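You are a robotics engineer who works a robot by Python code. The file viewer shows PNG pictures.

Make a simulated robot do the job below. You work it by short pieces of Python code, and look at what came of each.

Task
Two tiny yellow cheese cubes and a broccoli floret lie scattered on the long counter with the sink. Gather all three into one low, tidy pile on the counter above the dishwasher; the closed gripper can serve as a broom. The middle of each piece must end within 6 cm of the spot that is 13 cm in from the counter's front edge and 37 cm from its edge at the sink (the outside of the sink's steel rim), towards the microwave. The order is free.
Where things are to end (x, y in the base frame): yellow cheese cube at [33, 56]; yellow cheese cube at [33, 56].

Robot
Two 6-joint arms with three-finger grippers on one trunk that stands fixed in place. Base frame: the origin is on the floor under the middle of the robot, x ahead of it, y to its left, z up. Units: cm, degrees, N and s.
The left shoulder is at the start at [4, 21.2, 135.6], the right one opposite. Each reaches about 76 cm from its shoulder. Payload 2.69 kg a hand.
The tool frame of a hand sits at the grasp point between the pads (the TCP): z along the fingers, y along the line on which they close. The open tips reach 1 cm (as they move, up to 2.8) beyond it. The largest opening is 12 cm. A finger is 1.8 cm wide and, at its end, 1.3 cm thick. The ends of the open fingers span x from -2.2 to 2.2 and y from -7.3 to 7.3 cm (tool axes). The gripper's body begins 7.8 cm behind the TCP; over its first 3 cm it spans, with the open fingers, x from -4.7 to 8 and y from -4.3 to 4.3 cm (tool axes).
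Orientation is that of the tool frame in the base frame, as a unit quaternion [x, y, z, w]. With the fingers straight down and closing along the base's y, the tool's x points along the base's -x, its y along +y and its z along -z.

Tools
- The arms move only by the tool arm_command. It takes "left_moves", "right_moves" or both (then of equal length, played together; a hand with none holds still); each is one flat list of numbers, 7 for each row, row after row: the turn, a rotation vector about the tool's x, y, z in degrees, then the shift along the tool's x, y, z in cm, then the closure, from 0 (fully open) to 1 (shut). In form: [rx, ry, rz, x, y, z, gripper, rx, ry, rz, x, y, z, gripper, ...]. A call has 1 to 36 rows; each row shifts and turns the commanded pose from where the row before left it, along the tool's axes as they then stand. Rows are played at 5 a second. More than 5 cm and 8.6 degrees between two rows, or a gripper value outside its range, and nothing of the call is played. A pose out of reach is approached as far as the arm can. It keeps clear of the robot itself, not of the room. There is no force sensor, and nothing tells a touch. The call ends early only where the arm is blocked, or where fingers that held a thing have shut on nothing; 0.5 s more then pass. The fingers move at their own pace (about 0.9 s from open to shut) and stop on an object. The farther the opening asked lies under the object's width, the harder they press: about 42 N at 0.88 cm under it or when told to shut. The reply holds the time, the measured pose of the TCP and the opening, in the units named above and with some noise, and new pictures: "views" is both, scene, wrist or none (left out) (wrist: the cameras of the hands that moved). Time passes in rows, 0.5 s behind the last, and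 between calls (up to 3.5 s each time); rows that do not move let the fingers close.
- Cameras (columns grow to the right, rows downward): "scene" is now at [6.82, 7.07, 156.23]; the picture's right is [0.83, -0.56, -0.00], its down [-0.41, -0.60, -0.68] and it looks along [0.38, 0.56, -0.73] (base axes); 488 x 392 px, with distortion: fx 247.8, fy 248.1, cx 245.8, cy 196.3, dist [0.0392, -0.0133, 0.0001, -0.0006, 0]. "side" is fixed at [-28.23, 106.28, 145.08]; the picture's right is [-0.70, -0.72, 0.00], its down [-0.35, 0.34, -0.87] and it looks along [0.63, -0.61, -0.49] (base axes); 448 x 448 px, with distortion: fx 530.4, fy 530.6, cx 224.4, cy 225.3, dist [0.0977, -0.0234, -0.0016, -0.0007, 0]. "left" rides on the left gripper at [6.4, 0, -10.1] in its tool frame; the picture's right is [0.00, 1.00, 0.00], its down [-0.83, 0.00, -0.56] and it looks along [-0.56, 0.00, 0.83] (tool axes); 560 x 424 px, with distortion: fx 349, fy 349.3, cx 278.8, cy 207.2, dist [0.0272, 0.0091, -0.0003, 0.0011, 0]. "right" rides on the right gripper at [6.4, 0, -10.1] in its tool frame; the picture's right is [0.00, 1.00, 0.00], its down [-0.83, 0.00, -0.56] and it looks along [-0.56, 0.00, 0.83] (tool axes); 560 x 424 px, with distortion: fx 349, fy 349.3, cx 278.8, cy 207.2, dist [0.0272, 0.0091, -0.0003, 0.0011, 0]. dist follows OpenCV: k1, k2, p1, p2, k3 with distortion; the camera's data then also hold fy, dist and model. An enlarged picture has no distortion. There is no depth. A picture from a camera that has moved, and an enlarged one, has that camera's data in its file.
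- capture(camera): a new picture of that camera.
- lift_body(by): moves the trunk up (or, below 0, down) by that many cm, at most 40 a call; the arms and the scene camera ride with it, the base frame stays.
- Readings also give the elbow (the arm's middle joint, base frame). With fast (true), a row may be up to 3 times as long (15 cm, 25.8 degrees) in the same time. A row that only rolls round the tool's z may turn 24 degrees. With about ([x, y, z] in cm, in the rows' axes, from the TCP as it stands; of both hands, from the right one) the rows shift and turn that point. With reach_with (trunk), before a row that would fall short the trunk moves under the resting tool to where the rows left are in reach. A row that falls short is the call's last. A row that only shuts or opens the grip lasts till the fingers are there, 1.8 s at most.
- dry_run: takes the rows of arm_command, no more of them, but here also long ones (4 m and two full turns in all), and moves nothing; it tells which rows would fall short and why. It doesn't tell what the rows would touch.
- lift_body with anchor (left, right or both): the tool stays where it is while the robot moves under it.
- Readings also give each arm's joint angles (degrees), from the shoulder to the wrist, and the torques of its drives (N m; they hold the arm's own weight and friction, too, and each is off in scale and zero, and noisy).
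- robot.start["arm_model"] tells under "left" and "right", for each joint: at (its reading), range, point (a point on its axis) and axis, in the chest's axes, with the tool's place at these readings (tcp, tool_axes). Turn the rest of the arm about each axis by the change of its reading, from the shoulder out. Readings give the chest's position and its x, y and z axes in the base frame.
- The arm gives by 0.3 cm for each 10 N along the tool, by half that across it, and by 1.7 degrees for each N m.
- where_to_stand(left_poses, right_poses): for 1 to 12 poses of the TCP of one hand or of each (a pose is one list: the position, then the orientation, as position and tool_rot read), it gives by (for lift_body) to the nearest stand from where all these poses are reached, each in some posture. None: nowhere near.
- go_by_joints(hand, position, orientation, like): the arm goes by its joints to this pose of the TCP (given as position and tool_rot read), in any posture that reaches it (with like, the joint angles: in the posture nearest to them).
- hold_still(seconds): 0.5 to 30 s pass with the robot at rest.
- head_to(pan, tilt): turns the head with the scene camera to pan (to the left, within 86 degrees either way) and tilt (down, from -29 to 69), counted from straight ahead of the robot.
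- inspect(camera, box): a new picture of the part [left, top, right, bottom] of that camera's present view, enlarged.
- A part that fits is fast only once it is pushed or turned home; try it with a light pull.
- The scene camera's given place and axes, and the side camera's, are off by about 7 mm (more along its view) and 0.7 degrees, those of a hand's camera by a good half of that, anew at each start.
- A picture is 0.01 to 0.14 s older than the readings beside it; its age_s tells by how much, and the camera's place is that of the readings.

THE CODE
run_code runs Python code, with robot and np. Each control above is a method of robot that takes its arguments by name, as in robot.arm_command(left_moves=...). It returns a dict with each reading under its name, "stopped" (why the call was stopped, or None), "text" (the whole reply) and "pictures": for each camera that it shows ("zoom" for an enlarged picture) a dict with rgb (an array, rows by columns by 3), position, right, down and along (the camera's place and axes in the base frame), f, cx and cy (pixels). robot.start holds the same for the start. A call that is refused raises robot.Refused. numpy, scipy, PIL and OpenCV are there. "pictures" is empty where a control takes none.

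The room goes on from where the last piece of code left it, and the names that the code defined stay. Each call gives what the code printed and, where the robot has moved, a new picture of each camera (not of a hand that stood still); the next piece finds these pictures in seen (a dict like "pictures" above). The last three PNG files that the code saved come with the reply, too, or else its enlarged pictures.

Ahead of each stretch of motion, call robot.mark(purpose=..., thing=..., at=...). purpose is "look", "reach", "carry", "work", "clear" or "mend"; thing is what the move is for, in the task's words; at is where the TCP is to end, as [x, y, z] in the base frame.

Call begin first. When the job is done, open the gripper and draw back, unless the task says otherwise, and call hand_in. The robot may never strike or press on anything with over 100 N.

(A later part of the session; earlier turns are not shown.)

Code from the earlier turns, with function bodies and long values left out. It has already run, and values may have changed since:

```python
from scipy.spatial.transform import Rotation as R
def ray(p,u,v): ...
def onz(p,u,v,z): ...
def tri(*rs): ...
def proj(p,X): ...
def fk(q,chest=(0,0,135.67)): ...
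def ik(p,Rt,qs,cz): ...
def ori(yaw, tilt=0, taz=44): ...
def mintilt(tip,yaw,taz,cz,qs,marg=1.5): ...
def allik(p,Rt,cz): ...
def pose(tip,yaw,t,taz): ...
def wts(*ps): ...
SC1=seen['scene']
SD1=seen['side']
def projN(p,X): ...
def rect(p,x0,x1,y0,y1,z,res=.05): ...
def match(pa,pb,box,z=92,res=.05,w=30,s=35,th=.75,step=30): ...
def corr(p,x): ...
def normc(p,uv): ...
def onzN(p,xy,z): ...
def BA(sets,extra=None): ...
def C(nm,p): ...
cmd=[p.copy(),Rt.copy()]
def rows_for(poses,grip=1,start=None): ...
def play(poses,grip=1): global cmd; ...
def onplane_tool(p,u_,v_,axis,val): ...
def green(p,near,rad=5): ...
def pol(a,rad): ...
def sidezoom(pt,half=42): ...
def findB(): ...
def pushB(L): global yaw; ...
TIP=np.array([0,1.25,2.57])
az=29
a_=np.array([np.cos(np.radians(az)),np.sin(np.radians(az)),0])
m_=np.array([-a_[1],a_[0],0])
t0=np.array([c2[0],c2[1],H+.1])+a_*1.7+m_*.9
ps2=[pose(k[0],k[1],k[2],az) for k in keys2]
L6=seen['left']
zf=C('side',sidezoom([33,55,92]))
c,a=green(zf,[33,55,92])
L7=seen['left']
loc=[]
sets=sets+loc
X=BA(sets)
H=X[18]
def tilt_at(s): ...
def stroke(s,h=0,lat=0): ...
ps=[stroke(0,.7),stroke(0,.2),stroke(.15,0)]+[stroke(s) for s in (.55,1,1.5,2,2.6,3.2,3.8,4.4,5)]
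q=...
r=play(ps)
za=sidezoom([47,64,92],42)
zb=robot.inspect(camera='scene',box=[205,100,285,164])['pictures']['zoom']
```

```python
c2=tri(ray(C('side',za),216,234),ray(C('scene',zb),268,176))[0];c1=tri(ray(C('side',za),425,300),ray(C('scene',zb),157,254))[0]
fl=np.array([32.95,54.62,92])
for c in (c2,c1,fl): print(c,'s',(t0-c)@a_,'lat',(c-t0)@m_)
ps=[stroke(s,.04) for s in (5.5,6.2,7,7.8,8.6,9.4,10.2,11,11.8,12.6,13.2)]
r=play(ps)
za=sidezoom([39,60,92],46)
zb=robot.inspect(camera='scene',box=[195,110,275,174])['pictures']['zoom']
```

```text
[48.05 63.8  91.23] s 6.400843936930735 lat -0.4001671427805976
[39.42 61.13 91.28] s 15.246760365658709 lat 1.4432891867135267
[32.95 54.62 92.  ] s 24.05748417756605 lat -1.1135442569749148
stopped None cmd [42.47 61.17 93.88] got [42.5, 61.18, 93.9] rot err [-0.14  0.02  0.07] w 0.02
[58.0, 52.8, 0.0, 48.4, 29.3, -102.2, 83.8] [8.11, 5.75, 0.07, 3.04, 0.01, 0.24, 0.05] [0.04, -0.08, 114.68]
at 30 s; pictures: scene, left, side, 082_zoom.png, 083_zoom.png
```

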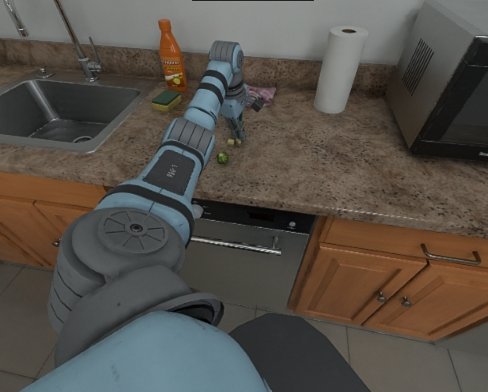

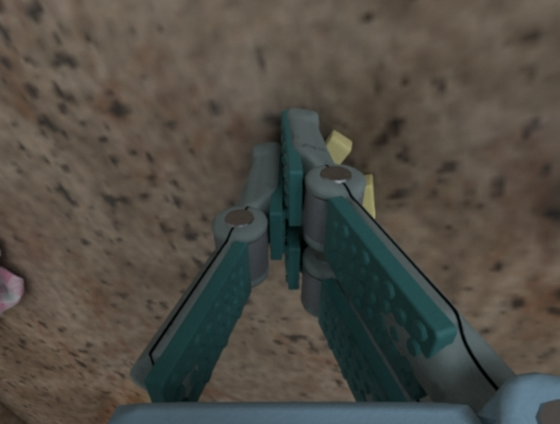

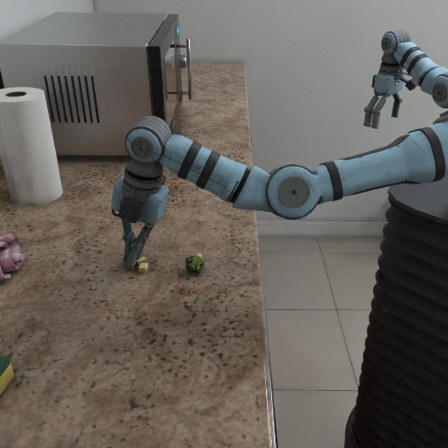

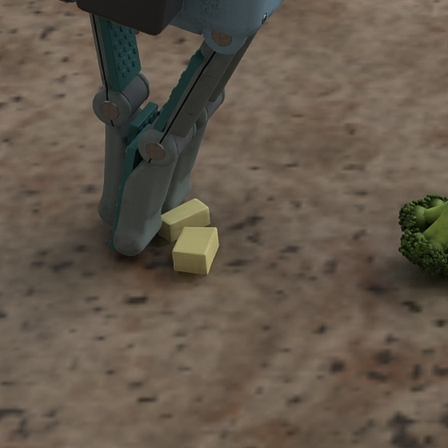

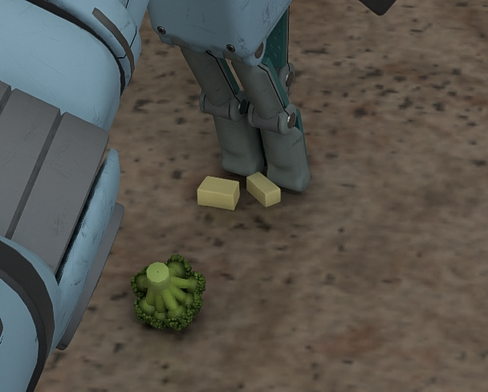

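```python
c2=tri(ray(C('side',za),186,218),ray(C('scene',zb),263,189))[0];c1=tri(ray(C('side',za),195,250),ray(C('scene',zb),218,193))[0]
cb,_=green(C('scene',zb),fl);cz_,_=green(zf,fl);fl=tri(ray(C('scene',zb),*cb),ray(zf,*cz_))[0]
for c in (c2,c1,fl): print(c,'s',(t0-c)@a_,'lat',(c-t0)@m_)
ps=[stroke(s,.04,-.4*max(0,s-15)/5.6) for s in (13.7,14.3,15,15.7,16.4,17.1,17.8,18.5,19.2,19.8,20.3,20.6)]
r=play(ps)
za=sidezoom([34,56,92],46)
zb=robot.inspect(camera='scene',box=[185,120,265,184])['pictures']['zoom']
```

```text
[41.4  60.11 91.3 ] s 14.003463634106605 lat -0.4102148346398291
[39.42 61.15 91.27] s 15.233203836016491 lat 1.4556529439293384
[32.75 54.7  92.28] s 24.19638478917584 lat -0.9426392178853176
stopped None cmd [36.35 57.32 93.83] got [36.11, 57.36, 93.75] rot err [ 0.14 -0.12  0.26] w 0.02
[29.8, 68.2, 0.0, 78.1, 59.7, -105.7, 106.0] [5.6, 9.87, 0.47, 1.46, 0.03, 0.18, 0.04] [0.03, -0.08, 114.68]
at 32 s; pictures: scene, left, side, 086_zoom.png, 087_zoom.png
```

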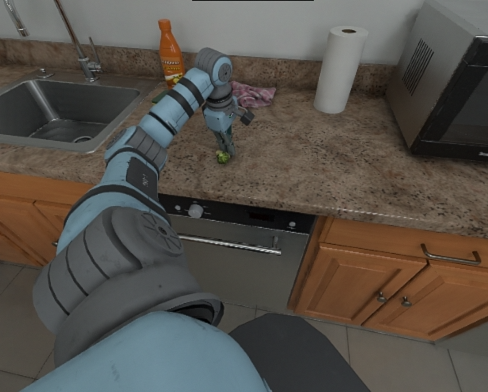

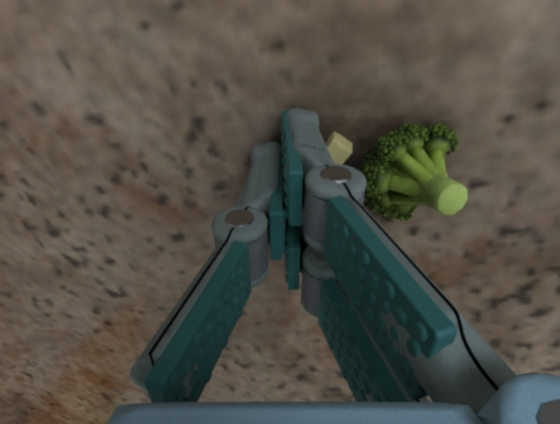

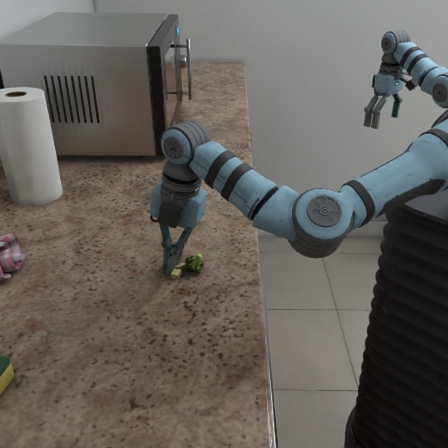

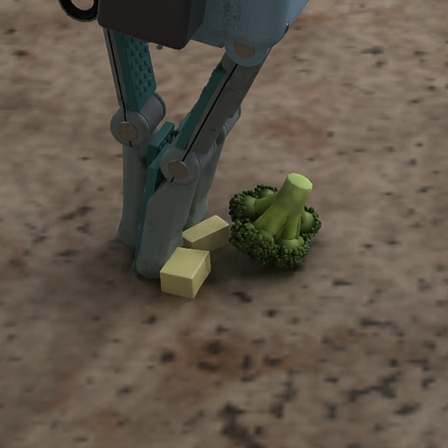

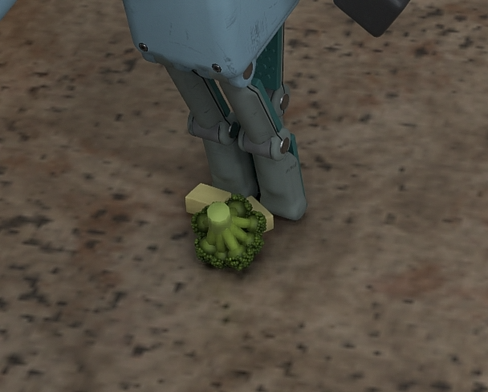

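```python
z=C('side',za)
pcs={'c2':onz(z,207,234,H+.35),'c1':onz(z,186,272,H+.42),'floret':onz(z,*green(z,fl)[0],92.28)}
sd=C('side',SD1);sc=C('scene',SC1)
e1,e2=onz(sd,253,150,H),onz(sd,268,440,H);uu=(e1-e2)/np.linalg.norm(e1-e2);nn=np.array([-uu[1],uu[0],0])
rim=np.mean([onz(sc,168,127,H)@uu,onz(sc,124,199,H)@uu]);spot=uu*(rim+37)+nn*(e1@nn+13);print('spot',spot)
ds=[]
for k,v in pcs.items():
    ds+=[np.linalg.norm(v[:2]-[33,56]),np.linalg.norm(v[:2]-spot[:2])];print(k,v,np.round(ds[-2:],1))
assert max(ds)<4.5
te=cmd[0]+cmd[1]@TIP
ps=[pose(te+a_*b+[0,0,h],az+90,9.2+t,az) for b,h,t in [(.5,.1,0),(1.2,.9,1),(1.8,2.6,3),(2.2,4.6,5),(2.5,6.4,7),(2.7,7.8,8.5),(2.8,8.8,9.5),(2.8,9.3,10)]]
g=[1,1,1,1,.75,.5,.25,0]
dr=robot.dry_run(left_moves=rows_for(ps,g))['text'];print(dr)
assert 'every row' in dr
robot.mark(purpose='clear',thing='pile of cheese cubes and broccoli floret',at=(ps[-1][0]+[0,0,12]).tolist())
r=play(ps,g)
r=robot.lift_body(by=12);print(r['left_position'],r['left_grip_width'])
za=sidezoom([34,56,92],46);z=C('side',za);print(onz(z,*green(z,fl)[0],92.28))
```

```text
spot [32.86 56.72  0.  ]
c2 [35.13 56.03 91.21] [2.1 2.4]
c1 [33.69 58.22 91.28] [2.3 1.7]
floret [32.72 54.77 92.28] [1.3 2. ]
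every row is in reach
stopped None cmd [ 38.37  58.44 103.23] got [38.23, 58.38, 103.17] rot err [0.11 0.14 0.1 ] w 11.97
[48.2, 66.4, 0.0, 78.7, 50.8, -114.3, 101.9] [5.58, 7.57, 0.08, 2.03, -0.09, 0.51, 0.15] [0.05, -0.08, 114.68]
[38.48, 58.47, 115.07] 11.97
[32.73 54.78 92.28]
at 36 s; pictures: scene, right, left, side, 092_zoom.png
```

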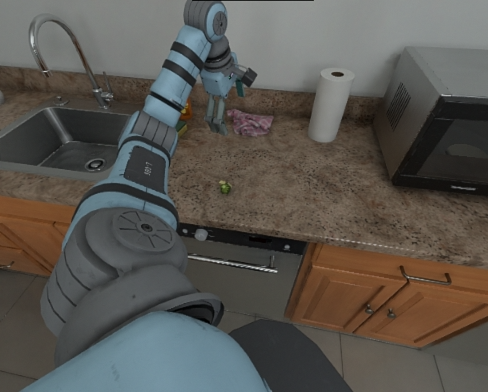

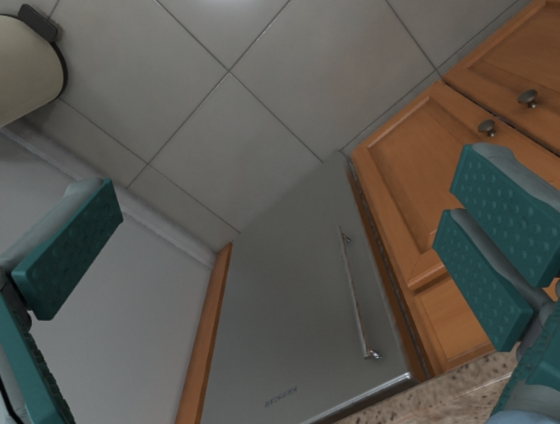

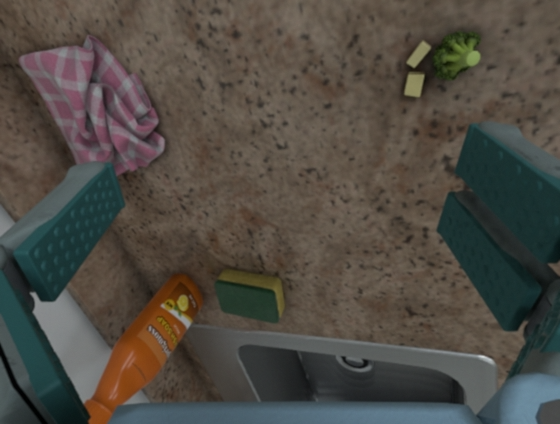

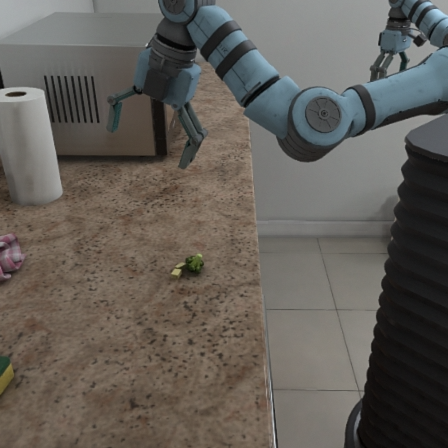

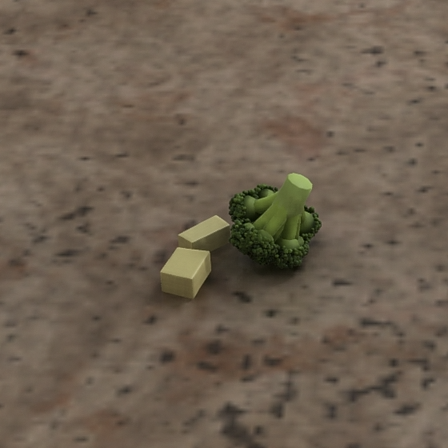

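Request:
hand_in()

```text
Handed in.
```

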